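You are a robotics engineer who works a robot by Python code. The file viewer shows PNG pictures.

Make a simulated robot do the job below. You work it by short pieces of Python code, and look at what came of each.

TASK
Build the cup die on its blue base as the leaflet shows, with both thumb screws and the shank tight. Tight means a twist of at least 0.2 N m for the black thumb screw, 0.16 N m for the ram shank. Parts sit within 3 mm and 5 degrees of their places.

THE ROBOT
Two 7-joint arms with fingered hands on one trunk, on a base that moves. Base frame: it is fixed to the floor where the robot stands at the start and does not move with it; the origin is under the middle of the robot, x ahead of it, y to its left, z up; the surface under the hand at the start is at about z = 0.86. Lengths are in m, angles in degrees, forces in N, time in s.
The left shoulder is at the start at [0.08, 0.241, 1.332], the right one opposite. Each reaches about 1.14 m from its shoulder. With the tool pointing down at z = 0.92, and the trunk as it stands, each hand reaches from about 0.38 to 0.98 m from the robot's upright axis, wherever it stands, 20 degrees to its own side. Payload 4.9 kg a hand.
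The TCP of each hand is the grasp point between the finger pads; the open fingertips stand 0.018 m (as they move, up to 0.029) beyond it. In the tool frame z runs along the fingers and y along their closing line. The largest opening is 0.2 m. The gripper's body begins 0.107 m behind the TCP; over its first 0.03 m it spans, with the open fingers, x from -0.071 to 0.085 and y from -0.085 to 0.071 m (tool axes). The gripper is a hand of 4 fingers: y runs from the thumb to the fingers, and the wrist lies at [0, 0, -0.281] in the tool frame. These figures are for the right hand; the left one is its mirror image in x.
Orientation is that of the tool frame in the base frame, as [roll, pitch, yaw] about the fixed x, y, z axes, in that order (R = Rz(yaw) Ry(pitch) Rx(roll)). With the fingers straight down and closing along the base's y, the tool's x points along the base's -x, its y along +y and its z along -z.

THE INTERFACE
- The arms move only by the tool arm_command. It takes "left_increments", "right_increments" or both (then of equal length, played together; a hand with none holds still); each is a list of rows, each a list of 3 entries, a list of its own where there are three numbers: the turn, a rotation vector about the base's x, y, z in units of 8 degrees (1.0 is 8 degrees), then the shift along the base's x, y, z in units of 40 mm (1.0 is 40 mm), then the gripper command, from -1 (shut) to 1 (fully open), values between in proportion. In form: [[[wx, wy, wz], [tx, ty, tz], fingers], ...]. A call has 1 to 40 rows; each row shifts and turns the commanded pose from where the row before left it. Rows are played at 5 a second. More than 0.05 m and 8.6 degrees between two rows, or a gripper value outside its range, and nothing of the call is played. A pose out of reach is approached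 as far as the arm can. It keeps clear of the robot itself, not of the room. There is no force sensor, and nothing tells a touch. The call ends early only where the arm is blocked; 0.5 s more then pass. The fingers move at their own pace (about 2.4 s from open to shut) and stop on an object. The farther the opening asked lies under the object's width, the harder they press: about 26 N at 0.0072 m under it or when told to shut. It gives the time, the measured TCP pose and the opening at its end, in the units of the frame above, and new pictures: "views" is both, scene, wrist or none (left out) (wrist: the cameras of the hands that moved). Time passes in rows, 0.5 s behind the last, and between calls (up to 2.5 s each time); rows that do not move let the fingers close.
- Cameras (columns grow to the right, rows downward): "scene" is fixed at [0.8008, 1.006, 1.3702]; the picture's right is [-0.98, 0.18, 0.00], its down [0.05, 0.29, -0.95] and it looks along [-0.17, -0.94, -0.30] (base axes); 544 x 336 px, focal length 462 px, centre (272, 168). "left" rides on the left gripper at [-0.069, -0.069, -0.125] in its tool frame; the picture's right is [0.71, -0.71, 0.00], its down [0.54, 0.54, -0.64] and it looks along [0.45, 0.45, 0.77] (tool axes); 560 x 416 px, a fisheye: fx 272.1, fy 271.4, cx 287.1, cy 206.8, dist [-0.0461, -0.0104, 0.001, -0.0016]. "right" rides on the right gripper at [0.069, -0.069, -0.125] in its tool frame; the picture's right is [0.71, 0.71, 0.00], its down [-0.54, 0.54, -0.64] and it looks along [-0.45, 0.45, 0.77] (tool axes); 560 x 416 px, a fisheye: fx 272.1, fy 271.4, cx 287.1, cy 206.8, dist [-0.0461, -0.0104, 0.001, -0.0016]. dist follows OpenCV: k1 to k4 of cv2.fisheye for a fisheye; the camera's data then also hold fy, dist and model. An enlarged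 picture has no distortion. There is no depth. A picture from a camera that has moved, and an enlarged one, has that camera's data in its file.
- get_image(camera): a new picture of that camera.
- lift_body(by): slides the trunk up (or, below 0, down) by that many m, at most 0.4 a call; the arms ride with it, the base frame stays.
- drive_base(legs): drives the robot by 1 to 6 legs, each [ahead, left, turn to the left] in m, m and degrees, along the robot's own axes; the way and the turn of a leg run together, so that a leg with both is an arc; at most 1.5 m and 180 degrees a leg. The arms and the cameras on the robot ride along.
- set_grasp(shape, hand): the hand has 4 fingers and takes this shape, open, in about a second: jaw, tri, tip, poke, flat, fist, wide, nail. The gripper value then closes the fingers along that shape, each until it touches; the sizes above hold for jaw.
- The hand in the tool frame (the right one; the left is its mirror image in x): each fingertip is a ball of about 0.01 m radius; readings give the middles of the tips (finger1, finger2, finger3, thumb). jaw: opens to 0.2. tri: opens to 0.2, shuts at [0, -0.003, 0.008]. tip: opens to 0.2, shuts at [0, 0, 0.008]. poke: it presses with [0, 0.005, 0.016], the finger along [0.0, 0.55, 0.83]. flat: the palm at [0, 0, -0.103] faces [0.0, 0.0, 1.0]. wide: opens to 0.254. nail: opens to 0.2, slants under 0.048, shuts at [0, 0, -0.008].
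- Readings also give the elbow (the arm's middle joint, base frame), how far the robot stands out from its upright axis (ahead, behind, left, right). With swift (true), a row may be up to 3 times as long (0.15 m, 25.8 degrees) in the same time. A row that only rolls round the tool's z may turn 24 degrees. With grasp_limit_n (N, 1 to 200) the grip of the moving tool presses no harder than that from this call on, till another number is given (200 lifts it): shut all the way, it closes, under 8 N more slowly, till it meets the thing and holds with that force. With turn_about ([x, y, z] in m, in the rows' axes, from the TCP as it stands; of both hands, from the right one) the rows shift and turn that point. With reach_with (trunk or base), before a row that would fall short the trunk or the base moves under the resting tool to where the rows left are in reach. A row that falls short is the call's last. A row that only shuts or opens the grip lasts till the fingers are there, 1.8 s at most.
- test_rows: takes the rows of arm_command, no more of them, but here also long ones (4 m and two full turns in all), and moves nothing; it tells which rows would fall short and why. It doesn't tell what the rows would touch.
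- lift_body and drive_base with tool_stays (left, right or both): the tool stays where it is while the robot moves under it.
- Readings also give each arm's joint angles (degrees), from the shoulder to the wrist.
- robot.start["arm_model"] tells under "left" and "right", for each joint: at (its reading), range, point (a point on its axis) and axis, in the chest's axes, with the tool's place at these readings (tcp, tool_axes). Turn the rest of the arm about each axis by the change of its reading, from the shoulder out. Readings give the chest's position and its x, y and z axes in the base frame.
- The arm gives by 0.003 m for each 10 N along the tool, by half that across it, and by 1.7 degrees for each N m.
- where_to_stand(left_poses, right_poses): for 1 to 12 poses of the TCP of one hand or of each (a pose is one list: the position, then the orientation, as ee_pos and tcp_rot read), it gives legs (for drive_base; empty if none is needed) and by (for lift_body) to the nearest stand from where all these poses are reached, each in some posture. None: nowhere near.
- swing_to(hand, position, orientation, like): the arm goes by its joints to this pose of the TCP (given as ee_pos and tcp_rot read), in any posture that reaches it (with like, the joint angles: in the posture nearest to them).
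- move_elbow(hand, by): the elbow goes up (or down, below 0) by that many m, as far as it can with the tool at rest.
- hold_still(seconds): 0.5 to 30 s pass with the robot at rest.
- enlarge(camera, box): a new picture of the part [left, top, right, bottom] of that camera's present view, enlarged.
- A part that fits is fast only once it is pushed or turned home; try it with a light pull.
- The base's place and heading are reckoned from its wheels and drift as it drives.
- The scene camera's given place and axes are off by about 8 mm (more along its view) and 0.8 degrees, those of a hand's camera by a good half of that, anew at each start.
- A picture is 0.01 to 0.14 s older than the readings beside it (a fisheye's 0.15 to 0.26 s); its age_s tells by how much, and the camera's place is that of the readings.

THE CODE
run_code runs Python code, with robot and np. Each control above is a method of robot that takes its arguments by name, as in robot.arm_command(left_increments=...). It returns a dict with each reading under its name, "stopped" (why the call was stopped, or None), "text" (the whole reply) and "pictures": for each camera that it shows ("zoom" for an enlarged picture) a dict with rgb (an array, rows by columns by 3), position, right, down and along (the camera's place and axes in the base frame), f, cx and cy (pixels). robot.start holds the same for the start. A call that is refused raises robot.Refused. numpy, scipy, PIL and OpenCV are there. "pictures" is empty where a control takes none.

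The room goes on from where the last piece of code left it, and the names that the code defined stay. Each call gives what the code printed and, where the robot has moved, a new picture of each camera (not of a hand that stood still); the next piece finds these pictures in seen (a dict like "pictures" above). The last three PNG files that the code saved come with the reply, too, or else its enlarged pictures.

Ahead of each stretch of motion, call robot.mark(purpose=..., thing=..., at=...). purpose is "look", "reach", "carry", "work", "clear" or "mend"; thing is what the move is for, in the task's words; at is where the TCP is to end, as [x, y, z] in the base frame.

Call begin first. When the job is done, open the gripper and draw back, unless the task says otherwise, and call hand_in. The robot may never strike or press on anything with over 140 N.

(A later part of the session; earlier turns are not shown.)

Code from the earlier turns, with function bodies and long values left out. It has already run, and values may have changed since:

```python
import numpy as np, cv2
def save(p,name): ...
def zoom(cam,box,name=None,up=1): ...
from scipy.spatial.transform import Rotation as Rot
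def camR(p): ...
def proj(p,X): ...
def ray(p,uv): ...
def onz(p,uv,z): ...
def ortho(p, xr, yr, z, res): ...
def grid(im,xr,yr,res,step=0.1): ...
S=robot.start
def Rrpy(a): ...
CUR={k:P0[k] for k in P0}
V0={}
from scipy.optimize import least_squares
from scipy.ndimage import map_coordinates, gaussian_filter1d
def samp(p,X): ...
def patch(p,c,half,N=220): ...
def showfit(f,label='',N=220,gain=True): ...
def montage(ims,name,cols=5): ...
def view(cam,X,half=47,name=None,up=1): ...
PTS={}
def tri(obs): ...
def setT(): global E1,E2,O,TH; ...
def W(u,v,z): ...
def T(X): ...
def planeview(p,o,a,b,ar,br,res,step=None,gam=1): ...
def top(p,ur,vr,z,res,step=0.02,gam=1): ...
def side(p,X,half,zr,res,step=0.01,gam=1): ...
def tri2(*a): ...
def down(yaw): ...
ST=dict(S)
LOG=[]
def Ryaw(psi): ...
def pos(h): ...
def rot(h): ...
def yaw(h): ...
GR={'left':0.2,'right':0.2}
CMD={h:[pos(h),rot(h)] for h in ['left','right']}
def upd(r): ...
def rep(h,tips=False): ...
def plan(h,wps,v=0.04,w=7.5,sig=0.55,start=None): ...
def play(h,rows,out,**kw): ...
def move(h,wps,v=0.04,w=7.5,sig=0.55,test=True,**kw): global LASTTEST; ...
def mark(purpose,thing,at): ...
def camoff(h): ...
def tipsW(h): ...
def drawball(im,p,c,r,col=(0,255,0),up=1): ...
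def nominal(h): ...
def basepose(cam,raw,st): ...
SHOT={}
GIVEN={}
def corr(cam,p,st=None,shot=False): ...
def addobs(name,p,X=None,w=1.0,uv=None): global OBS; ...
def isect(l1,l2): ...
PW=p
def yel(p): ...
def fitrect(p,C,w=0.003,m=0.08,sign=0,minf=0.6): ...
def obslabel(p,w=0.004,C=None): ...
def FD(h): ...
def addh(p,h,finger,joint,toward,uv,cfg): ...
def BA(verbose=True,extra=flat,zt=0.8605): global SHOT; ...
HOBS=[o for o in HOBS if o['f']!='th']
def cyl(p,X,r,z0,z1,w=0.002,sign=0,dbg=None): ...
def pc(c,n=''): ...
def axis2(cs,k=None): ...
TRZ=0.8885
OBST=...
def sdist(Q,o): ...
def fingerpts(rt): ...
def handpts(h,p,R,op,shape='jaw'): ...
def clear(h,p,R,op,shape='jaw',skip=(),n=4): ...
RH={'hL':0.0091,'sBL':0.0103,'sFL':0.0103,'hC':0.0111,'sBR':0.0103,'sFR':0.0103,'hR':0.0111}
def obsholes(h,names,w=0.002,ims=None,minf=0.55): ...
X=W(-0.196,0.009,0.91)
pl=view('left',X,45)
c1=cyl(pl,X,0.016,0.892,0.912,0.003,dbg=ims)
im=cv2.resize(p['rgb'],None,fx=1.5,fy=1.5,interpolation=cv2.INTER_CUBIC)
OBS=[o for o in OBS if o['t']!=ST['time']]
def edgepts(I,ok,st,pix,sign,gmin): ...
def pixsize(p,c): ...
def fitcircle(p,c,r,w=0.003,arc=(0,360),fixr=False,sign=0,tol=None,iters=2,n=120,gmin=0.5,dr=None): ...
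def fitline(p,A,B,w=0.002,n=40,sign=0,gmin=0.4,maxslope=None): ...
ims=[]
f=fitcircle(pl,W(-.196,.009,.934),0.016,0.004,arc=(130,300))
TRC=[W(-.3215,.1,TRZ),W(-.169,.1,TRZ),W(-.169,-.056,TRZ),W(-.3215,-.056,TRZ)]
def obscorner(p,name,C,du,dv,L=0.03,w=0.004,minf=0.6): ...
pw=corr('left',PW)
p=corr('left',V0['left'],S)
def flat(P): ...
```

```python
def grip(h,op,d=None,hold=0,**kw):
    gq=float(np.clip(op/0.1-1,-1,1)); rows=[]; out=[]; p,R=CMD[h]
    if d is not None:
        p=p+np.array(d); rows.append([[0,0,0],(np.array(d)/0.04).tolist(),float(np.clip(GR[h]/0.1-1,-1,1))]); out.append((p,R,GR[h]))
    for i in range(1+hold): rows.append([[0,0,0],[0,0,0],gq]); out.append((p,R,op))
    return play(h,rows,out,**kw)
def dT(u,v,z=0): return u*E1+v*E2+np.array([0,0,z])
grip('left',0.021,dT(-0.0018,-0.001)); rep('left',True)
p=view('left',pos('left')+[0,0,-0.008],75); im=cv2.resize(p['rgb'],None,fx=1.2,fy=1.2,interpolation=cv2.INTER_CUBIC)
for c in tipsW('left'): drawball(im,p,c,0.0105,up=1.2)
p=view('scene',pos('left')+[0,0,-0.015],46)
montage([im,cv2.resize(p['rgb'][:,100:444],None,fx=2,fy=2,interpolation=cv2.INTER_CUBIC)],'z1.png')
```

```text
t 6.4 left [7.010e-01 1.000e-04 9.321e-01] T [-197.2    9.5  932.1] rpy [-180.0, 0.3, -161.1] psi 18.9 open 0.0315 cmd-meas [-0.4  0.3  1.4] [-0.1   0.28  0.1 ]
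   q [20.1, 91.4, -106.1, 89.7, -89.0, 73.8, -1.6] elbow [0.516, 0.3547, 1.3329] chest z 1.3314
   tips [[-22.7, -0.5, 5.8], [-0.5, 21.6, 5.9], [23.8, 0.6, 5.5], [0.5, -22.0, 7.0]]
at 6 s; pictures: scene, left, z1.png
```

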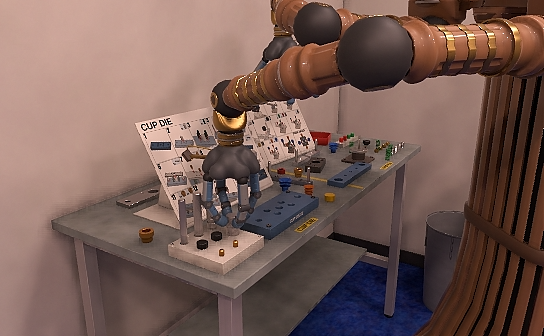

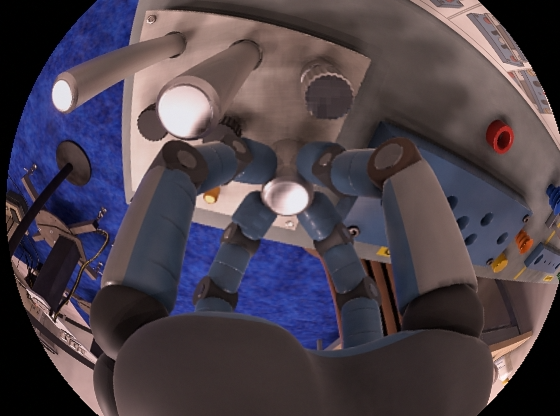

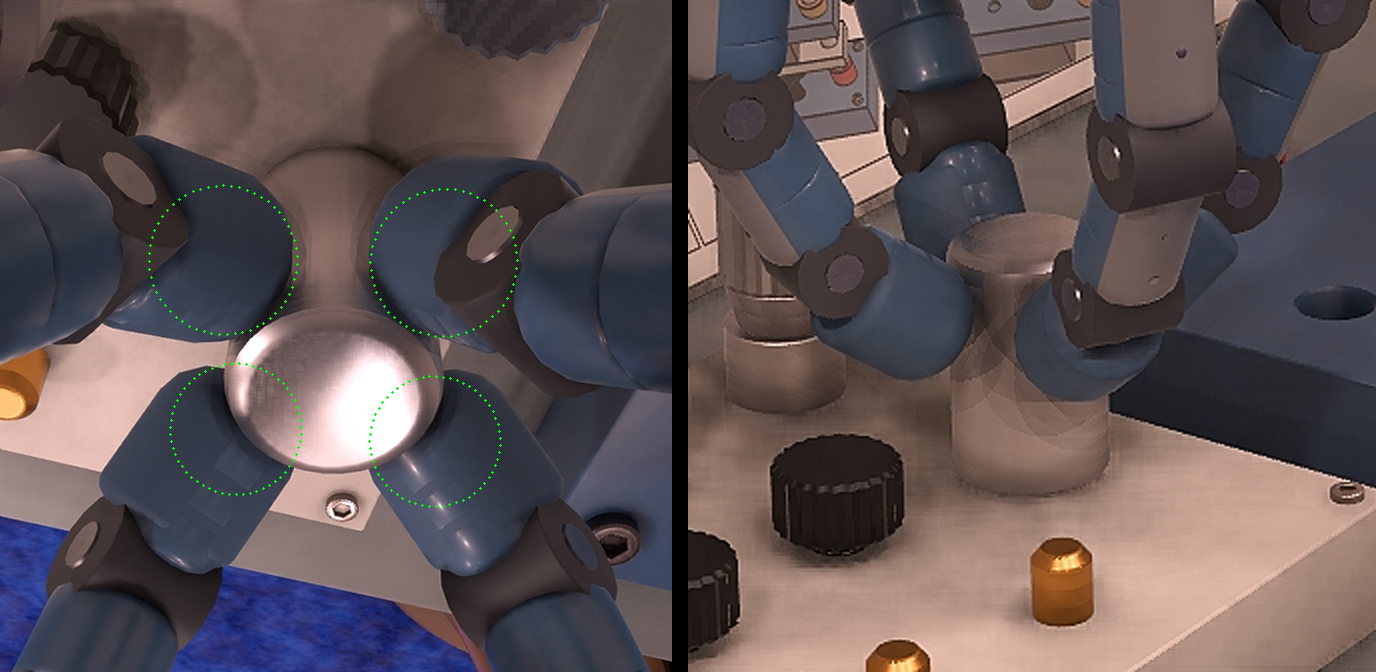

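```python
mark('carry','punch',W(0,0,0.936))
del OBST['punch']
z=CMD['left'][0][2]
move('left',[dict(d=[0,0,0.055],v=0.022),dict(p=W(-0.0008,0,z+0.055),psi=28),dict(d=[0,0,-0.015],v=0.015)]); rep('left',True)
X=pos('left')+[0,0,-0.05]
ps=view('scene',X,46); pl=view('left',X,60)
montage([side(ps,X,0.05,(0.87,0.99),0.0002),cv2.resize(pl['rgb'],(600,600),interpolation=cv2.INTER_CUBIC)],'z1.png')
```

```text
t 9.6 left [ 0.5575 -0.1355  0.9738] T [-0.000e+00 -9.000e-01  9.738e+02] rpy [179.9, -0.2, -152.0] psi 28.0 open 0.0319 cmd-meas [ 1.2 -0.  -0.3] [ 0.01 -0.22  0.  ]
   q [10.3, 82.5, -92.8, 101.7, -98.1, 88.8, 29.7] elbow [0.5223, 0.2795, 1.2734] chest z 1.3333
   tips [[-21.2, 0.3, 5.8], [-0.5, 21.6, 5.9], [22.1, 1.1, 5.5], [-0.6, -22.1, 6.2]]
at 10 s; pictures: scene, left, z1.png
```

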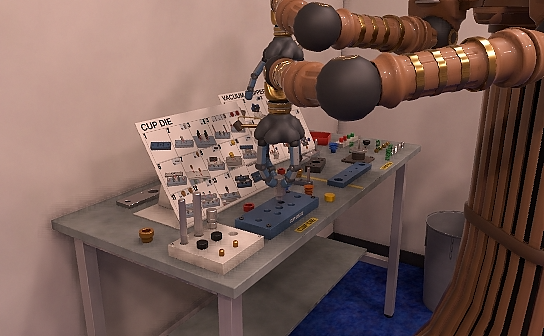

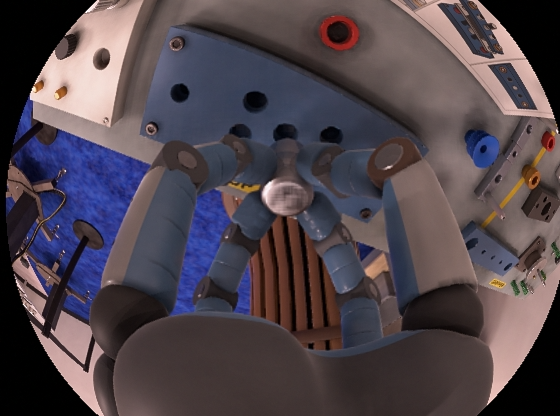

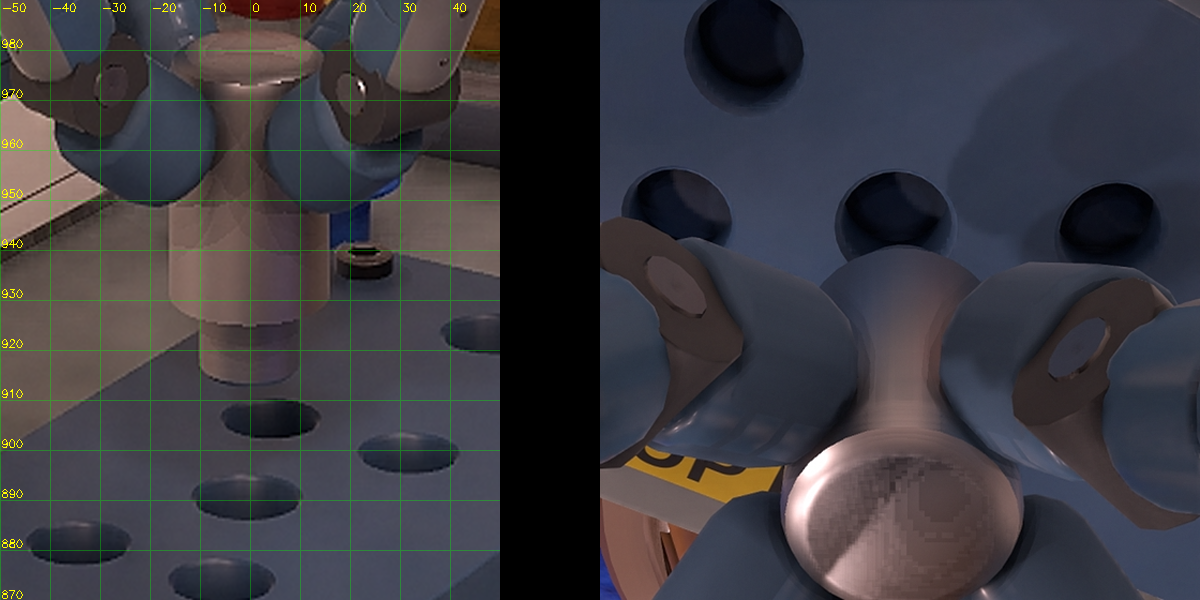

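```python
ims=[]; obsholes('left',['hL','sBL','sFL','hC','sBR'],0.003,ims,0.45)
p=view('left',TRC[1],30); obscorner(p,'trBR',TRC[1],-1,-1,0.02); p=view('left',TRC[2],30); obscorner(p,'trFR',TRC[2],-1,1,0.014)
BA(extra=flat); ZT=float(PTS['lab0'][2]); Z0=float(PTS['hC'][2])
for k,v in SHOT.items(): print(k,(GIVEN[k][2]@v[:3]*1e3).round(2),np.degrees(GIVEN[k][2]@v[3:]).round(2), 'given',((GIVEN[k][0]-GIVEN[k][1])*1e3).round(2))
def sview(cam,X,half=47,name=None,up=1): return corr(cam,view(cam,X,half,name,up),shot=True)
X=np.r_[PTS['hC'][:2],0.93]; ps=sview('scene',X,45); pl=sview('left',X,45)
c=cyl(ps,X,0.010,0.917,0.924,0.002,dbg=ims); pc(c,'stem'); c=cyl(ps,X,0.016,0.933,0.948,0.002,dbg=ims); pc(c,'body')
f=fitcircle(ps,PTS['hC'],RH['hC'],0.002,fixr=True); print('hole scene',(f['c']-PTS['hC'])@c['a']*1e3)
al=np.cross((X-pl['position'])*[1,1,0],[0,0,1]); al/=np.linalg.norm(al); print('lat dir',al@E1,al@E2); a0=np.degrees(np.arctan2(*(pl['position']-X)[1::-1]))
for z,arc in [(0.931,(a0-55,a0+55)),(0.9765,(a0+80,a0+280))]:
    f=fitcircle(pl,np.r_[X[:2],z],0.016,0.003,arc=arc,fixr=True); print(z,T(f['c'])*1e3,f['r'],f['frac'],'lat',(f['c']-X)@al*1e3); ims.append(showfit(f))
montage(ims,'z1.png',5)
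```

```text
hL [-1.08 -0.45] 0.75 0.018
sBL [-1.87 -0.41] 0.62 0.081
sFL [-1.73 -0.07] 0.55 0.076
hC [-1.69 -0.61] 0.51 0.07
sBR [-0.97 -0.39] 0.44 0.078
trBR left 9.6 [-170.8  100.3  888.5] 1.0 1.0
trFR left 9.6 [-169.2  -60.3  888.5] 0.82 1.0
left [ 0.15  2.51 -7.75] [-0.203 -0.195  0.045] +- [0.4  1.21 1.52] [0.1  0.12 0.1 ]
right [ 2.31 -3.97  8.32] [ 0.525 -0.161 -0.132] +- [1.49 1.62 2.19] [0.11 0.15 0.16]
scene [-0.5  -0.98 -7.48] [-0.145  0.661  0.268] +- [2.37 2.42 3.16] [0.09 0.12 0.11]
rms mm 0.201 [('scene', 'pad', 0.0, 0.67), ('scene', 'tp_small', 0.0, 0.55), ('scene', 'db_c', 0.0, 0.5), ('left', 'hL', 0.0, 0.48)]
hand [0.3, 0.3, 0.2, 0.4, 0.9, 0.2, 0.3, 0.4, 0.1, 0.3, 0.3, 0.8]
('left', 0.0) [ 0.36  0.08 -0.87] [ 0.02 -0.    0.  ] given [ 1.88  1.1  -0.68]
('left', 3.2) [-0.02 -0.38 -0.33] [-0.04 -0.23  0.05] given [ 0.52 -0.95  1.38]
('left', 4.8) [-0.1   1.42  2.31] [0.09 0.15 0.04] given [0.53 0.06 0.98]
('left', 9.6) [-0.5  -0.85 -0.17] [-0.02  0.1  -0.07] given [ 0.49 -0.76  1.16]
('right', 0.0) [-0.05  0.02 -0.1 ] [-0.02  0.01 -0.  ] given [-0.72 -1.7   0.78]
stem lat [0.4  0.37] dia [19.94 19.86] dDist 5.91 frac [1.0, 1.0] a_T [ 0.52 -0.85]
body lat [0.45 0.37] dia [31.97 32.35] dDist -5.74 frac [1.0, 0.93] a_T [ 0.52 -0.85]
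hole scene -0.08238157649112297
lat dir -0.9006259526837209 -0.43459509126604245
0.931 [1.53341271e+00 4.73097983e-01 9.31000000e+02] 0.01598746440578231 0.825 lat -1.586637340336201
0.9765 [1.38561572e+00 6.75452178e-01 9.76500000e+02] 0.016071778813029028 0.30833333333333335 lat -1.5414696761478266
at 10 s; pictures: z1.png
```

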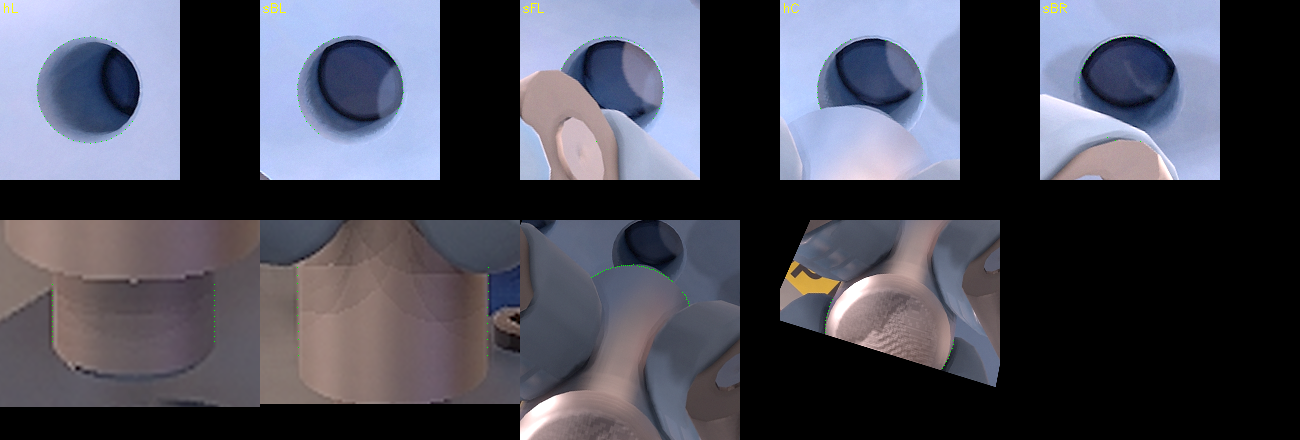

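```python
move('left',[dict(d=dT(-0.00145,-0.00045,-0.012),v=0.012),dict(d=[0,0,-0.0285],v=0.007)]); rep('left',True)
def sidepic(X,half=0.05,zr=(0.87,0.99),res=0.0002,hf=46,step=0.01): return side(view('scene',np.r_[X[:2],np.mean(zr)],hf),X,half,zr,res,step,0.8)
A1=sidepic(PTS['hC'],0.04,(0.875,0.96),0.00014); save(A1,'z1.png')
```

```text
t 11.9 left [ 0.5584 -0.1336  0.9343] T [-1.300e+00 -4.000e-01  9.343e+02] rpy [180.0, 0.1, -152.0] psi 28.0 open 0.0316 cmd-meas [ 1.  -0.6 -1.3] [-0.05  0.09  0.  ]
   q [10.3, 80.2, -95.7, 100.7, -101.1, 86.3, 29.2] elbow [0.5204, 0.277, 1.2517] chest z 1.3332
   tips [[-21.2, 0.3, 5.8], [-0.5, 21.6, 5.9], [22.4, 0.4, 4.8], [-0.6, -22.1, 6.2]]
at 12 s; pictures: scene, left, z1.png
```

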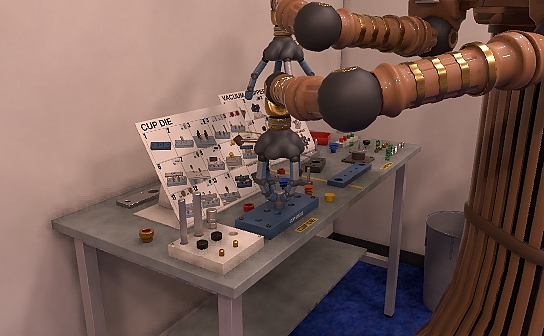

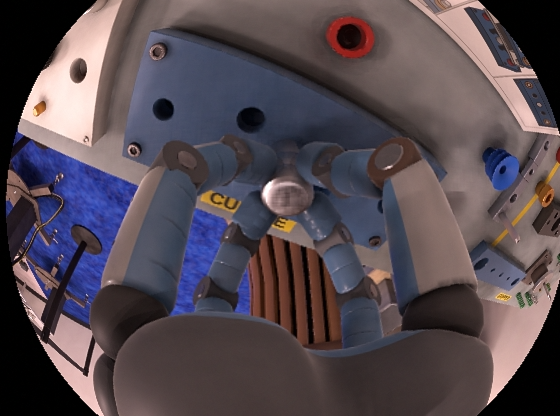

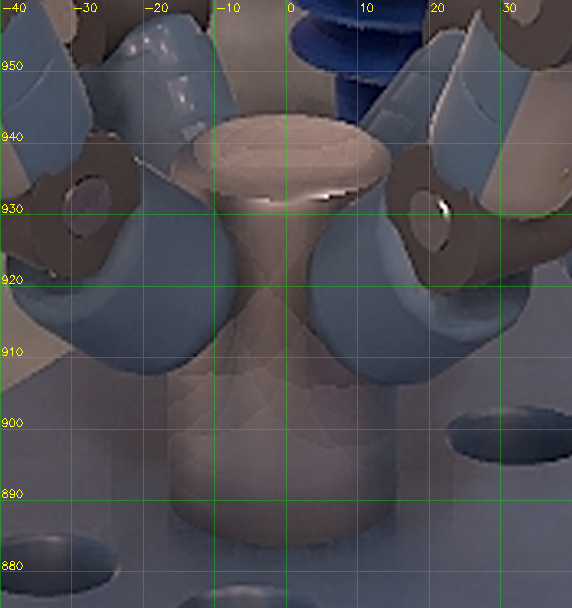

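```python
mark('work','punch',pos('left'))
move('left',[dict(d=[0,0,-0.007],v=0.0035)],sig=0.3); rep('left',True); A2=sidepic(PTS['hC'],0.03,(0.875,0.96),0.00014)
move('left',[dict(d=[0,0,0.0105],v=0.0035)],sig=0.3); rep('left',True); A3=sidepic(PTS['hC'],0.03,(0.875,0.96),0.00014)
montage([A2,A3],'z1.png')
```

```text
t 12.7 left [ 0.5585 -0.1337  0.9338] T [-1.300e+00 -3.000e-01  9.338e+02] rpy [-179.8, 0.1, -152.1] psi 27.9 open 0.0321 cmd-meas [ 0.9 -0.5 -7.8] [0.13 0.18 0.1 ]
   q [10.3, 80.1, -95.8, 100.5, -101.2, 86.1, 29.0] elbow [0.5214, 0.2788, 1.2509] chest z 1.3329
   tips [[-20.9, 0.0, 5.8], [-0.5, 21.6, 5.9], [22.4, 0.4, 4.8], [-0.6, -22.1, 6.2]]
t 13.9 left [ 0.559  -0.1342  0.9363] T [-1.300e+00  4.000e-01  9.363e+02] rpy [-180.0, 0.0, -152.1] psi 27.9 open 0.0321 cmd-meas [0.4 0.  0.2] [0.  0.  0.1]
   q [10.3, 80.4, -95.6, 100.7, -100.8, 86.4, 29.2] elbow [0.5219, 0.2801, 1.2552] chest z 1.333
   tips [[-21.6, 0.1, 6.2], [-0.5, 21.6, 5.9], [22.4, 0.4, 4.8], [-0.6, -22.1, 6.2]]
at 14 s; pictures: scene, z1.png
```

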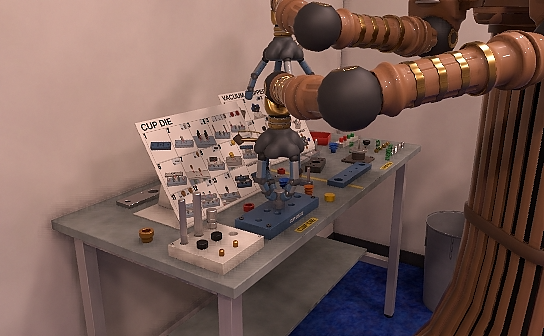

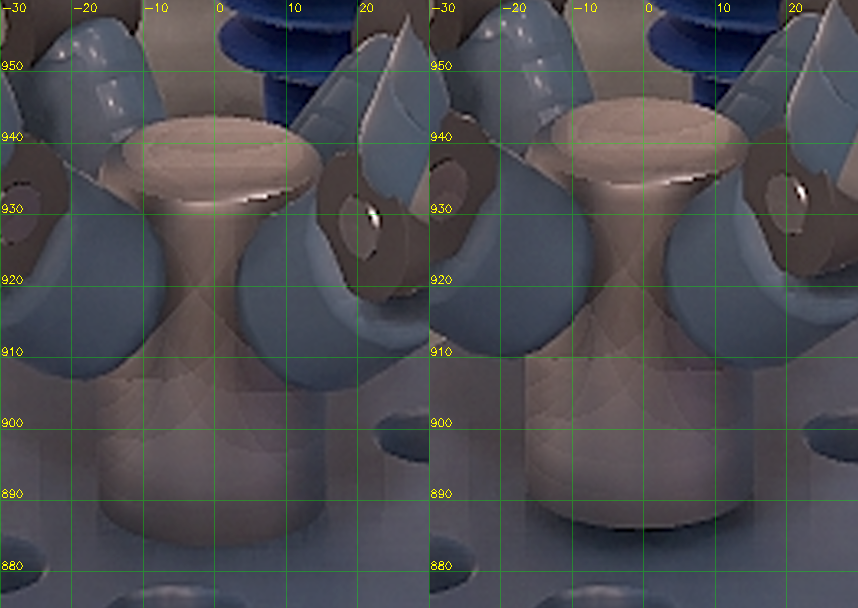

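```python
move('left',[dict(d=[0,0,-0.006],v=0.004)],sig=0.3)
mark('clear','punch',W(-0.285,0.06,1.10))
grip('left',0.050)
move('left',[dict(d=[0,0,0.075],v=0.03),dict(p=W(-0.12,0.02,1.09),g=0.045),dict(p=W(-0.285,0.06,1.10),psi=25,g=0.04)]); rep('left')
OBST['punch']=('c',0,0,.016,Z0+.048)
save(sidepic(PTS['hC'],0.06,(0.87,0.96),0.00014),'z1.png')
AM=S['arm_model']
def fk(h,q,chest=None):
    m=AM[h]; R=np.eye(3); t=np.zeros(3); pts=[]
    for i in range(7):
        a=np.array(m['axis'][i]); a=a/np.linalg.norm(a); c=np.array(m['point'][i]); pts.append(R@c+t)
        Ri=Rot.from_rotvec(a*np.radians(q[i]-m['at'][i])).as_matrix(); t=t+R@(c-Ri@c); R=R@Ri
    cp,cR=chest or (np.array(ST['chest position']),np.array(ST['chest axes']).T)
    return cp+cR@(R@np.array(m['tcp'])+t),cR@R@np.array(m['tool_axes']).T,cp+np.array(pts)@cR.T
for L in LOG[:5]:
    p,R,_=fk('left',L['left_joint angles'],(np.array(L['chest position']),np.array(L['chest axes']).T)); print(L['time'],((p-L['left_ee_pos'])*1e3).round(1))
```

```text
TEST: left hand would fall short: row 5, 6, 7 (row 5: the arm would meet the other arm; short by 0.038 m and 0.0 degrees; another posture of the arm reaches the last pose; with reach_with the robot looks for a place from which the rows are in reach)
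left fingertips at the last pose, as now bent (base frame): [[0.829, 0.045, 1.092], [0.783, 0.062, 1.092], [0.766, 0.015, 1.092], [0.813, -0.002, 1.092]]
t 19.1 left [ 0.5803 -0.119   1.0228] T [ -27.     5.3 1022.8] rpy [-180.0, 0.1, -152.1] psi 27.9 open 0.0443 cmd-meas [217.7 148.8  77.2] [-0.04  0.09 -2.9 ]
   q [7.8, 64.6, -68.5, 101.2, -113.5, 114.1, 21.3] elbow [0.4905, 0.2547, 1.1517] chest z 1.3317
3.2 [-4.6 -0.   4.5]
4.8 [-5.1  0.1  3.3]
6.4 [-5.   1.4  4.4]
9.6 [-4.4  0.7  3.9]
11.9 [-4.8 -0.3  3.6]
at 19 s; pictures: scene, left, z1.png
```

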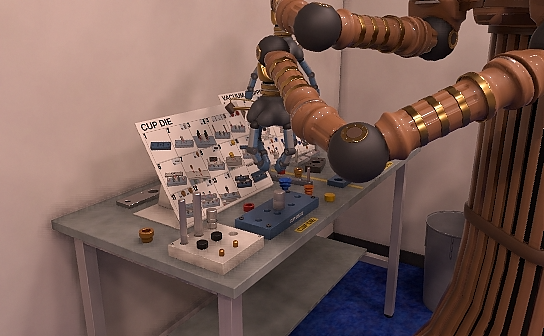

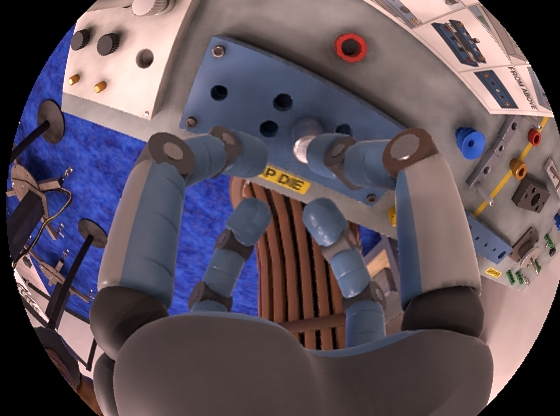

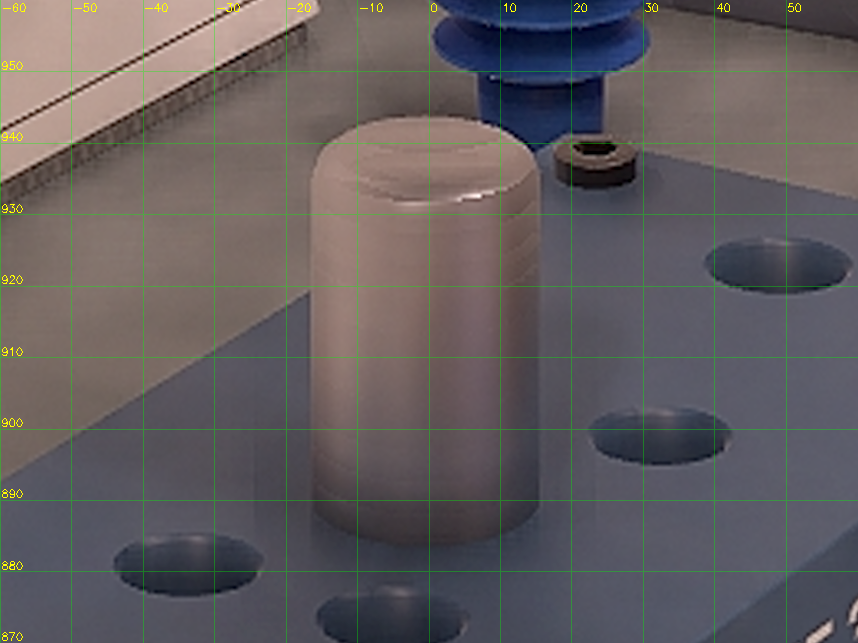

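```python
CMD['left']=[pos('left'),rot('left')]; GR['left']=0.045
def play(h,rows,out,**kw):
    for i in range(0,len(rows),40):
        last=i+40>=len(rows)
        r=upd(robot.arm_command(**{h+'_increments':rows[i:i+40]},views='both' if last else 'none',**kw))
        o=out[min(i+40,len(rows))-1]; CMD[h]=[o[0],o[1]]; GR[h]=o[2]
        if r.get('stopped') or np.linalg.norm(CMD[h][0]-pos(h))>0.025 or 'short' in r['text']:
            CMD[h]=[pos(h),rot(h)]; print([l for l in r['text'].split('\n') if 'short' in l or 'stop' in l or 'block' in l]); raise RuntimeError('call ended early')
    return r
def testrows(h,rows):
    if len(rows)>40:
        k=-(-len(rows)//40); rr=[]
        for i in range(0,len(rows),k):
            R=Rot.identity()
            for x in rows[i:i+k]: R=Rot.from_rotvec(np.radians(np.array(x[0])*8))*R
            rr.append([(np.degrees(R.as_rotvec())/8).tolist(),np.sum([x[1] for x in rows[i:i+k]],0).tolist(),rows[i][2]])
        rows=rr
    return robot.test_rows(**{h+'_increments':rows})['text'].split('\n')[0]
def move(h,wps,v=0.04,w=7.5,sig=0.55,dry=False,**kw):
    rows,out=plan(h,wps,v,w,sig); t=testrows(h,rows)
    if dry: print(len(rows),t); return
    if not t.startswith('every row'): raise RuntimeError(t)
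    return play(h,rows,out,**kw)
def ik(h,p,R,q3,chest,q0):
    rg=np.array(AM[h]['range']); idx=[0,1,3,4,5,6]
    def f(x):
        q=np.insert(x,2,q3); P,Q,_=fk(h,q,chest); return np.r_[(P-p)*1000,np.degrees(Rot.from_matrix(Q@R.T).as_rotvec())*3]
    s=least_squares(f,np.clip(np.array(q0,float)[idx],rg[idx,0]+1,rg[idx,1]-1),bounds=(rg[idx,0],rg[idx,1]),max_nfev=60); q=np.insert(s.x,2,q3)
    return q,np.abs(s.fun).max(),fk(h,q,chest)[2][3]
def postures(h,p,psi,dz=0,q3s=range(-140,141,20),chest=None):
    chest=chest or (np.array(ST['chest position'])+[0,0,dz],np.array(ST['chest axes']).T); out=[]
    for q3 in q3s:
        best=None
        for q0 in ([0,90,q3,100,q3*0.9,80,0],[60,90,q3,100,-q3*0.5,60,0]):
            r=ik(h,p,Ryaw(psi),q3,chest,q0)
            if best is None or r[1]<best[1]: best=r
            if best[1]<2: break
        if best[1]<2: out.append('   '+str(best[0].round().astype(int).tolist())+' el '+str(best[2].round(2).tolist()))
    print('\n'.join(out))
for nm,p in [('spr1',W(0.712,-0.058,0.93)),('base',W(0,0,0.95))]:
    for dz in (0,0.15):
        print(nm,dz); postures('right',p,-57,dz)
```

```text
spr1 0
   [30, 68, 100, 137, 112, 99, -21] el [0.42, -0.48, 1.16]
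   [44, 106, 120, 137, 101, 58, -33] el [0.37, -0.57, 1.44]
spr1 0.15
   [31, 68, 120, 127, 126, 81, -20] el [0.41, -0.48, 1.3]
   [55, 98, 140, 127, 119, 47, -43] el [0.31, -0.62, 1.51]
base 0
   [35, 110, -120, 120, -86, 55, -135] el [0.45, -0.46, 1.47]
   [45, 84, -100, 120, -100, 85, -136] el [0.42, -0.52, 1.28]
   [45, 54, -80, 120, -118, 115, -147] el [0.37, -0.47, 1.08]
   [-70, 54, 80, 120, 118, 115, 106] el [0.24, 0.09, 1.08]
   [-70, 84, 100, 120, 100, 84, 95] el [0.27, 0.16, 1.28]
   [-60, 110, 120, 120, 86, 54, 94] el [0.32, 0.11, 1.47]
base 0.15
   [23, 103, -140, 112, -96, 39, -127] el [0.5, -0.39, 1.55]
   [38, 84, -120, 112, -108, 65, -134] el [0.45, -0.49, 1.42]
   [49, 55, -100, 112, -126, 95, -149] el [0.35, -0.49, 1.22]
   [49, 29, -80, 112, -148, 114, -170] el [0.26, -0.39, 1.1]
   [-75, 29, 80, 112, 148, 114, 129] el [0.18, -0.03, 1.1]
   [-75, 55, 100, 112, 126, 95, 108] el [0.22, 0.1, 1.22]
   [-64, 84, 120, 112, 108, 65, 93] el [0.31, 0.14, 1.42]
   [-48, 103, 140, 112, 96, 39, 86] el [0.4, 0.07, 1.55]
at 19 s; pictures: none, as the robot has not moved
```

```python
postures('left',[0.35,0.60,1.12],60)
wp=[dict(p=[0.60,0.02,1.035]),dict(p=[0.52,0.32,1.10],psi=45),dict(p=[0.35,0.60,1.12],psi=60)]
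move('left',wp,v=0.048,dry=True)
mark('clear','punch',[0.35,0.60,1.12])
r=move('left',wp,v=0.048); rep('left'); rep('right')
```

```text
[-6, 90, 80, 128, 84, 98, -152] el [0.53, 0.23, 1.34]
   [-6, 123, 100, 128, 67, 63, -143] el [0.46, 0.24, 1.57]
18 left hand would fall short: row 1, 2, 3, 4, 5, 6, 7, 8, 9, 10, 11, 12, 13, 14, 15, 16, 17, 18 (row 1: the arm would meet the other arm; short by 0.02 m and 0.0 degrees; another posture of the arm reaches the last pose; with reach_with the robot looks for a place from which the rows are in reach)
Traceback (most recent call last):
  File "code35", line 6, in <module>
    r=move('left',wp,v=0.048); rep('left'); rep('right')
  File "code34", line 23, in move
    if not t.startswith('every row'): raise RuntimeError(t)
                                      ^^^^^^^^^^^^^^^^^^^^^
RuntimeError: left hand would fall short: row 1, 2, 3, 4, 5, 6, 7, 8, 9, 10, 11, 12, 13, 14, 15, 16, 17, 18 (row 1: the arm would meet the other arm; short by 0.02 m and 0.0 degrees; another posture of the arm reaches the last pose; with reach_with the robot looks for a place from which the rows are in reach)
at 19 s; pictures: scene
```

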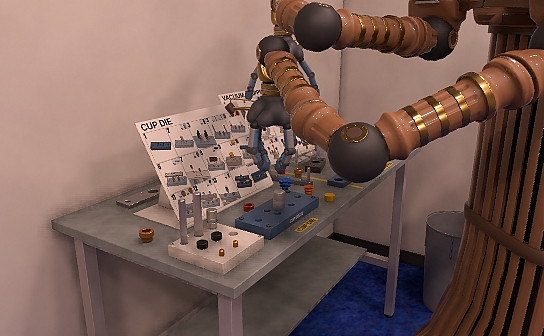

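```python
for p in ([0.42,0.56,1.08],[0.40,0.66,1.08],[0.45,0.52,1.05]):
    print(p); postures('left',p,60,q3s=[-130,-110,-90,-70])
for wp in ([dict(p=[0.665,-0.075,1.04]),dict(p=[0.68,0.08,1.07]),dict(p=[0.56,0.36,1.08],psi=45),dict(p=[0.42,0.58,1.08],psi=60)],
           [dict(p=[0.64,-0.09,1.02]),dict(p=[0.66,0.05,1.04]),dict(p=[0.56,0.36,1.08],psi=45),dict(p=[0.42,0.58,1.08],psi=60)]):
    move('left',wp,v=0.048,dry=True)
    _,out=plan('left',wp,0.048); print(min(clear('left',o[0],o[1],0.045,n=1)[0] for o in out))
```

```text
[0.42, 0.56, 1.08]
   [102, 97, -90, 126, -84, 86, -7] el [0.02, 0.68, 1.39]
[0.4, 0.66, 1.08]
   [103, 121, -110, 116, -68, 61, -28] el [0.03, 0.63, 1.55]
   [107, 95, -90, 115, -85, 88, -22] el [-0.01, 0.68, 1.37]
[0.45, 0.52, 1.05]
   [91, 120, -110, 126, -75, 58, -5] el [0.11, 0.64, 1.54]
   [96, 90, -90, 126, -90, 90, 0] el [0.07, 0.69, 1.33]
19 every row is in reach
(69.2, 'punch', 'f3')
18 every row is in reach
(65.0, 'punch', 'f3')
at 19 s; pictures: scene
```

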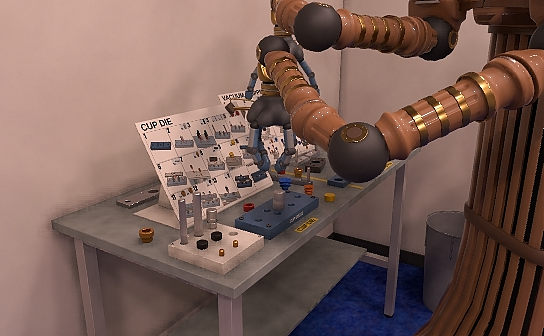

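```python
wp=[dict(p=[0.645,-0.085,1.025]),dict(p=[0.655,0.05,1.045]),dict(p=[0.56,0.34,1.07],psi=45),dict(p=[0.43,0.56,1.07],psi=60)]
r=move('left',wp,v=0.047); rep('left')
mark('reach','green spring',W(0.712,-0.058,0.912))
r=upd(robot.set_grasp(shape='tip',hand='right')); rep('right',True)
CUR['right']=robot.get_image(camera='right')['pictures']['right']
p=view('scene',pos('right')+[0,0,0.05],80)
save(planeview(p,pos('right'),np.array([-1.,0,0]),np.array([0,0,1.]),(-0.18,0.18),(-0.04,0.2),0.00035,0.02),'z1.png')
```

```text
t 23.9 left [0.428  0.5605 1.0694] T [-413.1 -574.2 1069.4] rpy [179.8, 0.0, -120.2] psi 59.8 open 0.0454 cmd-meas [ 2.  -0.5  0.6] [-0.1  -0.17  0.2 ]
   q [101.2, 84.2, -84.1, 125.7, -91.4, 98.1, -6.1] elbow [0.0364, 0.6858, 1.2942] chest z 1.3364
t 24.8 right [ 0.4806 -0.456   1.1532] T [ 285.5  166.1 1153.2] rpy [180.0, -0.2, 180.0] psi -0.0 open 0.1999 cmd-meas [-1.5  0.1  0. ] [-0.  -0.1 -0. ]
   q [-30.6, 92.8, 77.3, 126.5, 80.1, 98.6, -7.0] elbow [0.4849, -0.0463, 1.3686] chest z 1.3365
   tips [[140.2, -0.3, -9.1], [0.1, 109.1, 7.9], [-141.8, 0.1, -9.1], [-0.3, -110.4, 7.7]]
at 25 s; pictures: scene, left, z1.png
```

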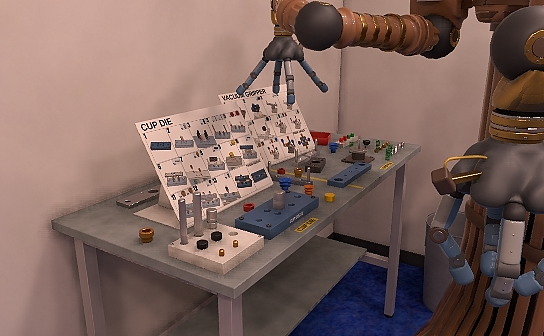

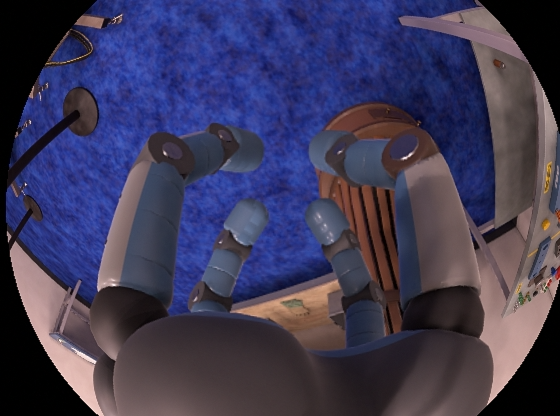

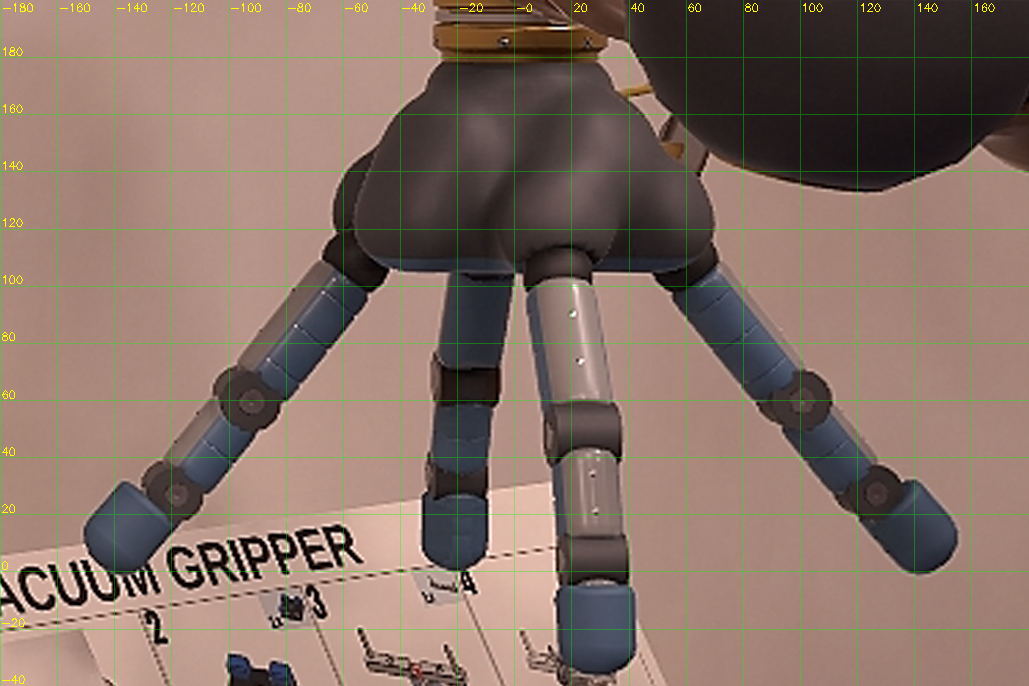

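```python
PW=corr('right',zoom('right',[40,40,300,340],'z1.png',1.6)); PW2=corr('right',zoom('right',[290,40,550,340],'z2.png',1.6))
PS=view('scene',pos('right')+[0,0,0.03],48,'z3.png',2)
```

```text
at 25 s; pictures: z1.png, z2.png, z3.png
```

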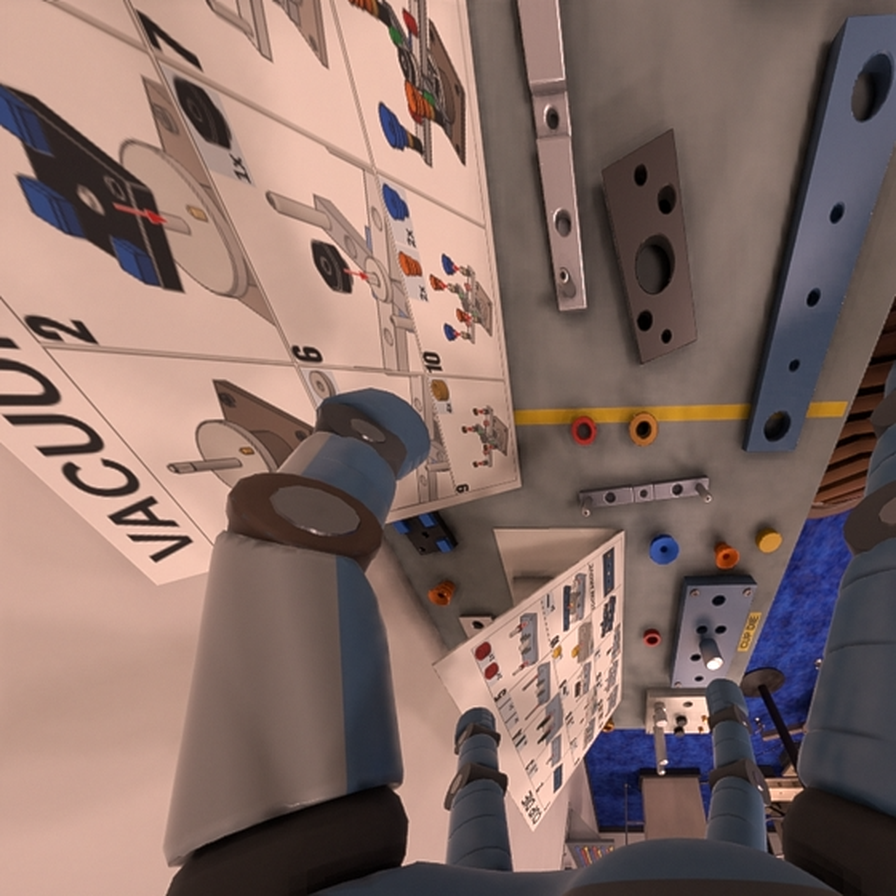

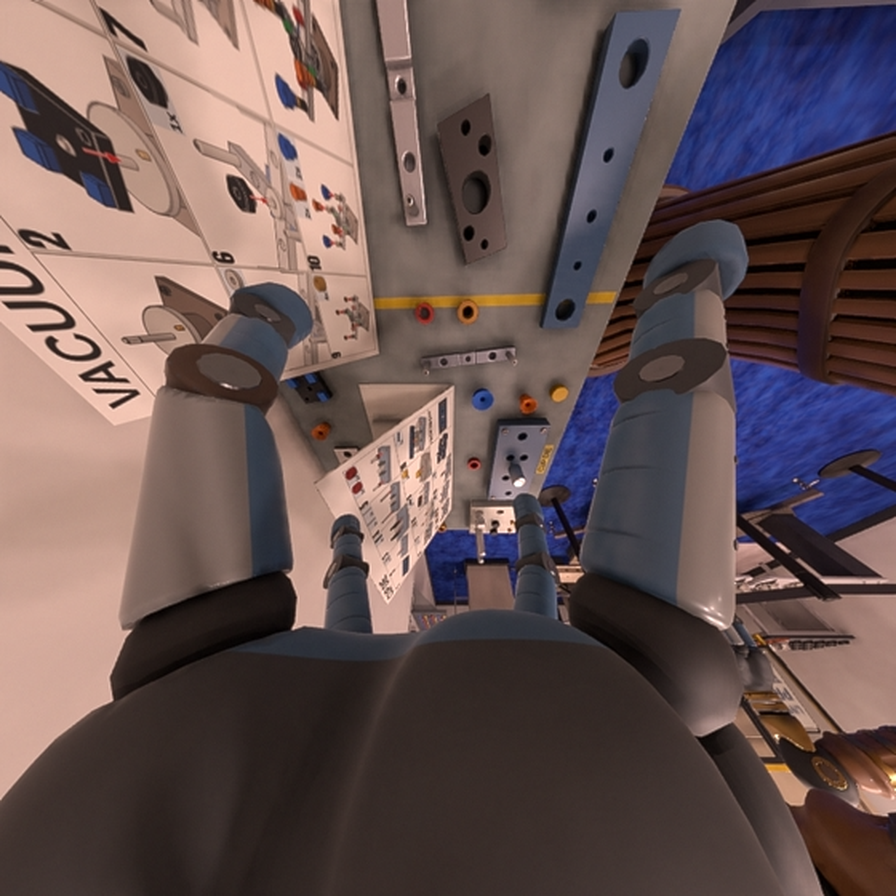

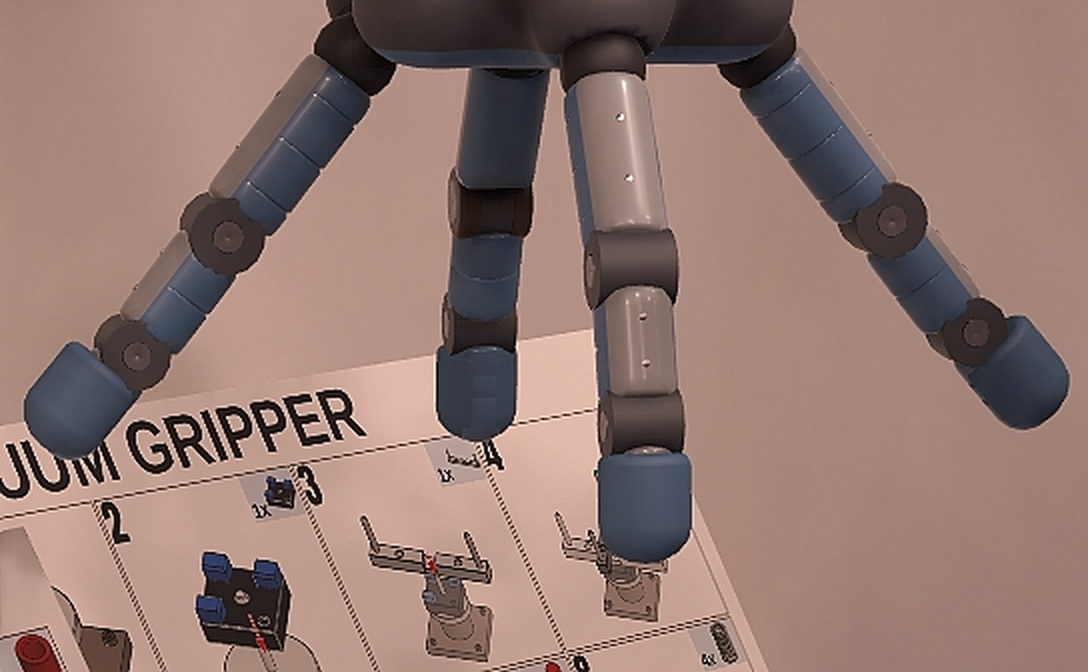

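```python
for f_,j,tw,uv in [('f1','m','f2',(893,220)),('f1','d','f2',(980,329)),('f3','m','f2',(227,237)),('f3','d','f2',(136,356))]: addh(PS,'right',f_,j,tw,np.array(uv)/2,'spl')
def disc(p,uv,half=14):
    X=p['position']+ray(p,np.array(uv,float))*0.1; q=view(p['cam'],X,half*2); c=proj(q,X); im=cv2.GaussianBlur(q['rgb'],(0,0),1.5)
    m=np.zeros((562,562),np.uint8); cv2.floodFill(im.copy(),m,(int(c[0]),int(c[1])),0,(16,16,16),(30,30,30),cv2.FLOODFILL_MASK_ONLY|cv2.FLOODFILL_FIXED_RANGE|(255<<8))
    cn=max(cv2.findContours(m[1:-1,1:-1].copy(),cv2.RETR_EXTERNAL,cv2.CHAIN_APPROX_NONE)[0],key=len); e=cv2.fitEllipse(cv2.convexHull(cn)) ; v=q['rgb'].copy(); cv2.ellipse(v,e,(0,255,0),1)
    return q,np.array(e[0])+0.5,cv2.resize(v,(280,280))
ims=[]
for j,uv in [('d',(668,284)),('m',(662,368))]:
    q,c,v=disc(PW2,np.array(uv)/1.6); ims.append(v); addh(q,'right','f1',j,'th',c,'spl')
montage(ims,'z1.png')
def fingerpts(rt):
    if rt>0.14: K=np.array([[.141,.009],[.122,.027],[.096,.059],[.054,.107]])
    else:
        a=[.01,.022,.0405,.11]; K=np.array([[rt,-.008],[np.interp(rt,a,[.034,.045,.0587,.107]),np.interp(rt,a,[.002,.005,.0103,.015])],[np.interp(rt,a,[.062,.068,.0747,.093]),np.interp(rt,a,[.042,.045,.0485,.055])],[.054,.107]])
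    return np.concatenate([np.linspace(K[i],K[i+1],8) for i in range(3)])
CMD['right']=[pos('right'),rot('right')]
ims2=[]; obsholes('right',['sBR','sFR','hR','sFL'],0.003,ims2); print(obslabel(view('right',PTS['lab0']*.5+PTS['lab2']*.5,40)))
move('right',[dict(p=W(0.712,-0.058,1.0),psi=61,g=0.036)],v=0.047); rep('right',True)
```

```text
sBR [-0.4   1.08] 0.7 0.121
sFR [-0.48  1.21] 0.98 0.091
hR [-0.22  1.22] 0.93 0.096
sFL [2.7  1.15] 0.12 0.126
([1.0, 1.0, 1.0, 1.0], [[-0.4, 1.1], [-0.4, 1.1], [-0.3, 1.2], [-0.4, 1.2]])
t 28.6 right [ 0.0217 -0.6091  1.0023] T [ 713.2  -59.9 1002.3] rpy [-179.8, 0.0, -119.0] psi 61.0 open 0.036 cmd-meas [ 2.3 -0.4 -2.3] [ 0.1   0.17 -0.  ]
   q [34.5, 86.3, 97.4, 139.3, 98.1, 88.3, -145.3] elbow [0.4252, -0.5267, 1.3022] chest z 1.3364
   tips [[142.7, -0.1, -8.4], [0.6, 28.3, 8.6], [-143.6, 0.2, -12.1], [0.1, -28.6, 8.6]]
at 29 s; pictures: scene, right, z1.png
```

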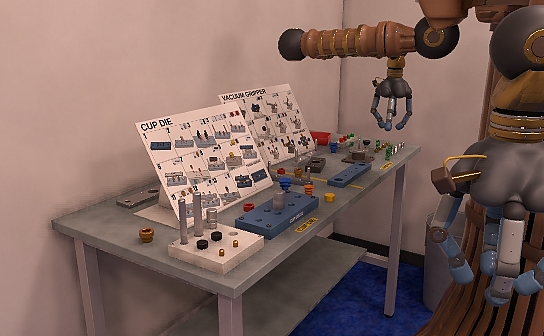

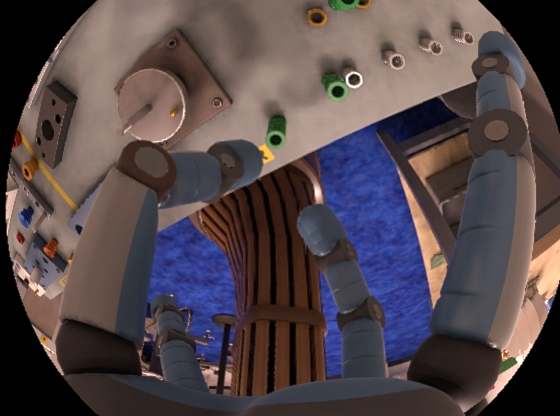

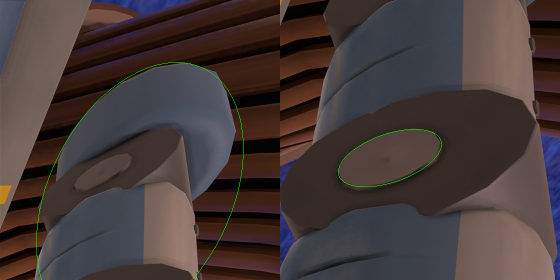

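```python
HOBS=[o for o in HOBS if not(o['cam']=='right' and o['j']=='d')]; addh(PW2,'right','f1','d','th',np.array((668,284))/1.6,'spl')
BA(extra=flat); ZT=float(PTS['lab0'][2]); Z0=float(PTS['hC'][2]); print(ZT,Z0,O)
pw=corr('right',zoom('right',[120,0,480,130])); 
save(top(pw,(0.56,0.96),(-0.13,0.16),ZT,0.0004,0.02),'z1.png')
ps=view('scene',W(0.76,0.02,0.885),45)
ims=[side(ps,W(u,v,0),0.03,(0.85,0.93),0.00022) for u,v in [(0.712,-0.058),(0.78,-0.045),(0.825,0.025),(0.735,0.108)]]
montage(ims,'z2.png')
p=view('right',pos('right')+[0,0,-0.05],90); im=cv2.resize(p['rgb'],None,fx=1.5,fy=1.5,interpolation=cv2.INTER_CUBIC)
for c in tipsW('right'): drawball(im,p,c,0.0105,up=1.5)
save(im,'z3.png')
```

```text
left [-0.12  2.25 -6.94] [-0.184 -0.116  0.017] +- [0.34 1.19 1.45] [0.1  0.1  0.08]
right [ 3.72 -2.68  8.49] [ 0.556 -0.301 -0.303] +- [0.66 1.35 1.68] [0.09 0.1  0.13]
scene [-0.14 -1.54 -4.82] [-0.193  0.628  0.175] +- [1.83 2.37 2.8 ] [0.08 0.08 0.08]
rms mm 0.193 [('scene', 'pad', 0.0, 0.73), ('scene', 'tp_small', 0.0, 0.58), ('scene', 'tp_c', 0.0, 0.54), ('left', 'hL', 0.0, 0.42)]
hand [0.3, 0.3, 0.1, 0.4, 1.0, 0.3, 0.4, 0.5, 0.2, 0.3, 0.4, 0.8, 0.2, 1.1, 0.3, 0.1, 0.5, 1.6]
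0.86045303869808 0.8903852921474407 [ 0.55808341 -0.13462099  0.89038529]
at 29 s; pictures: z1.png, z2.png, z3.png
```

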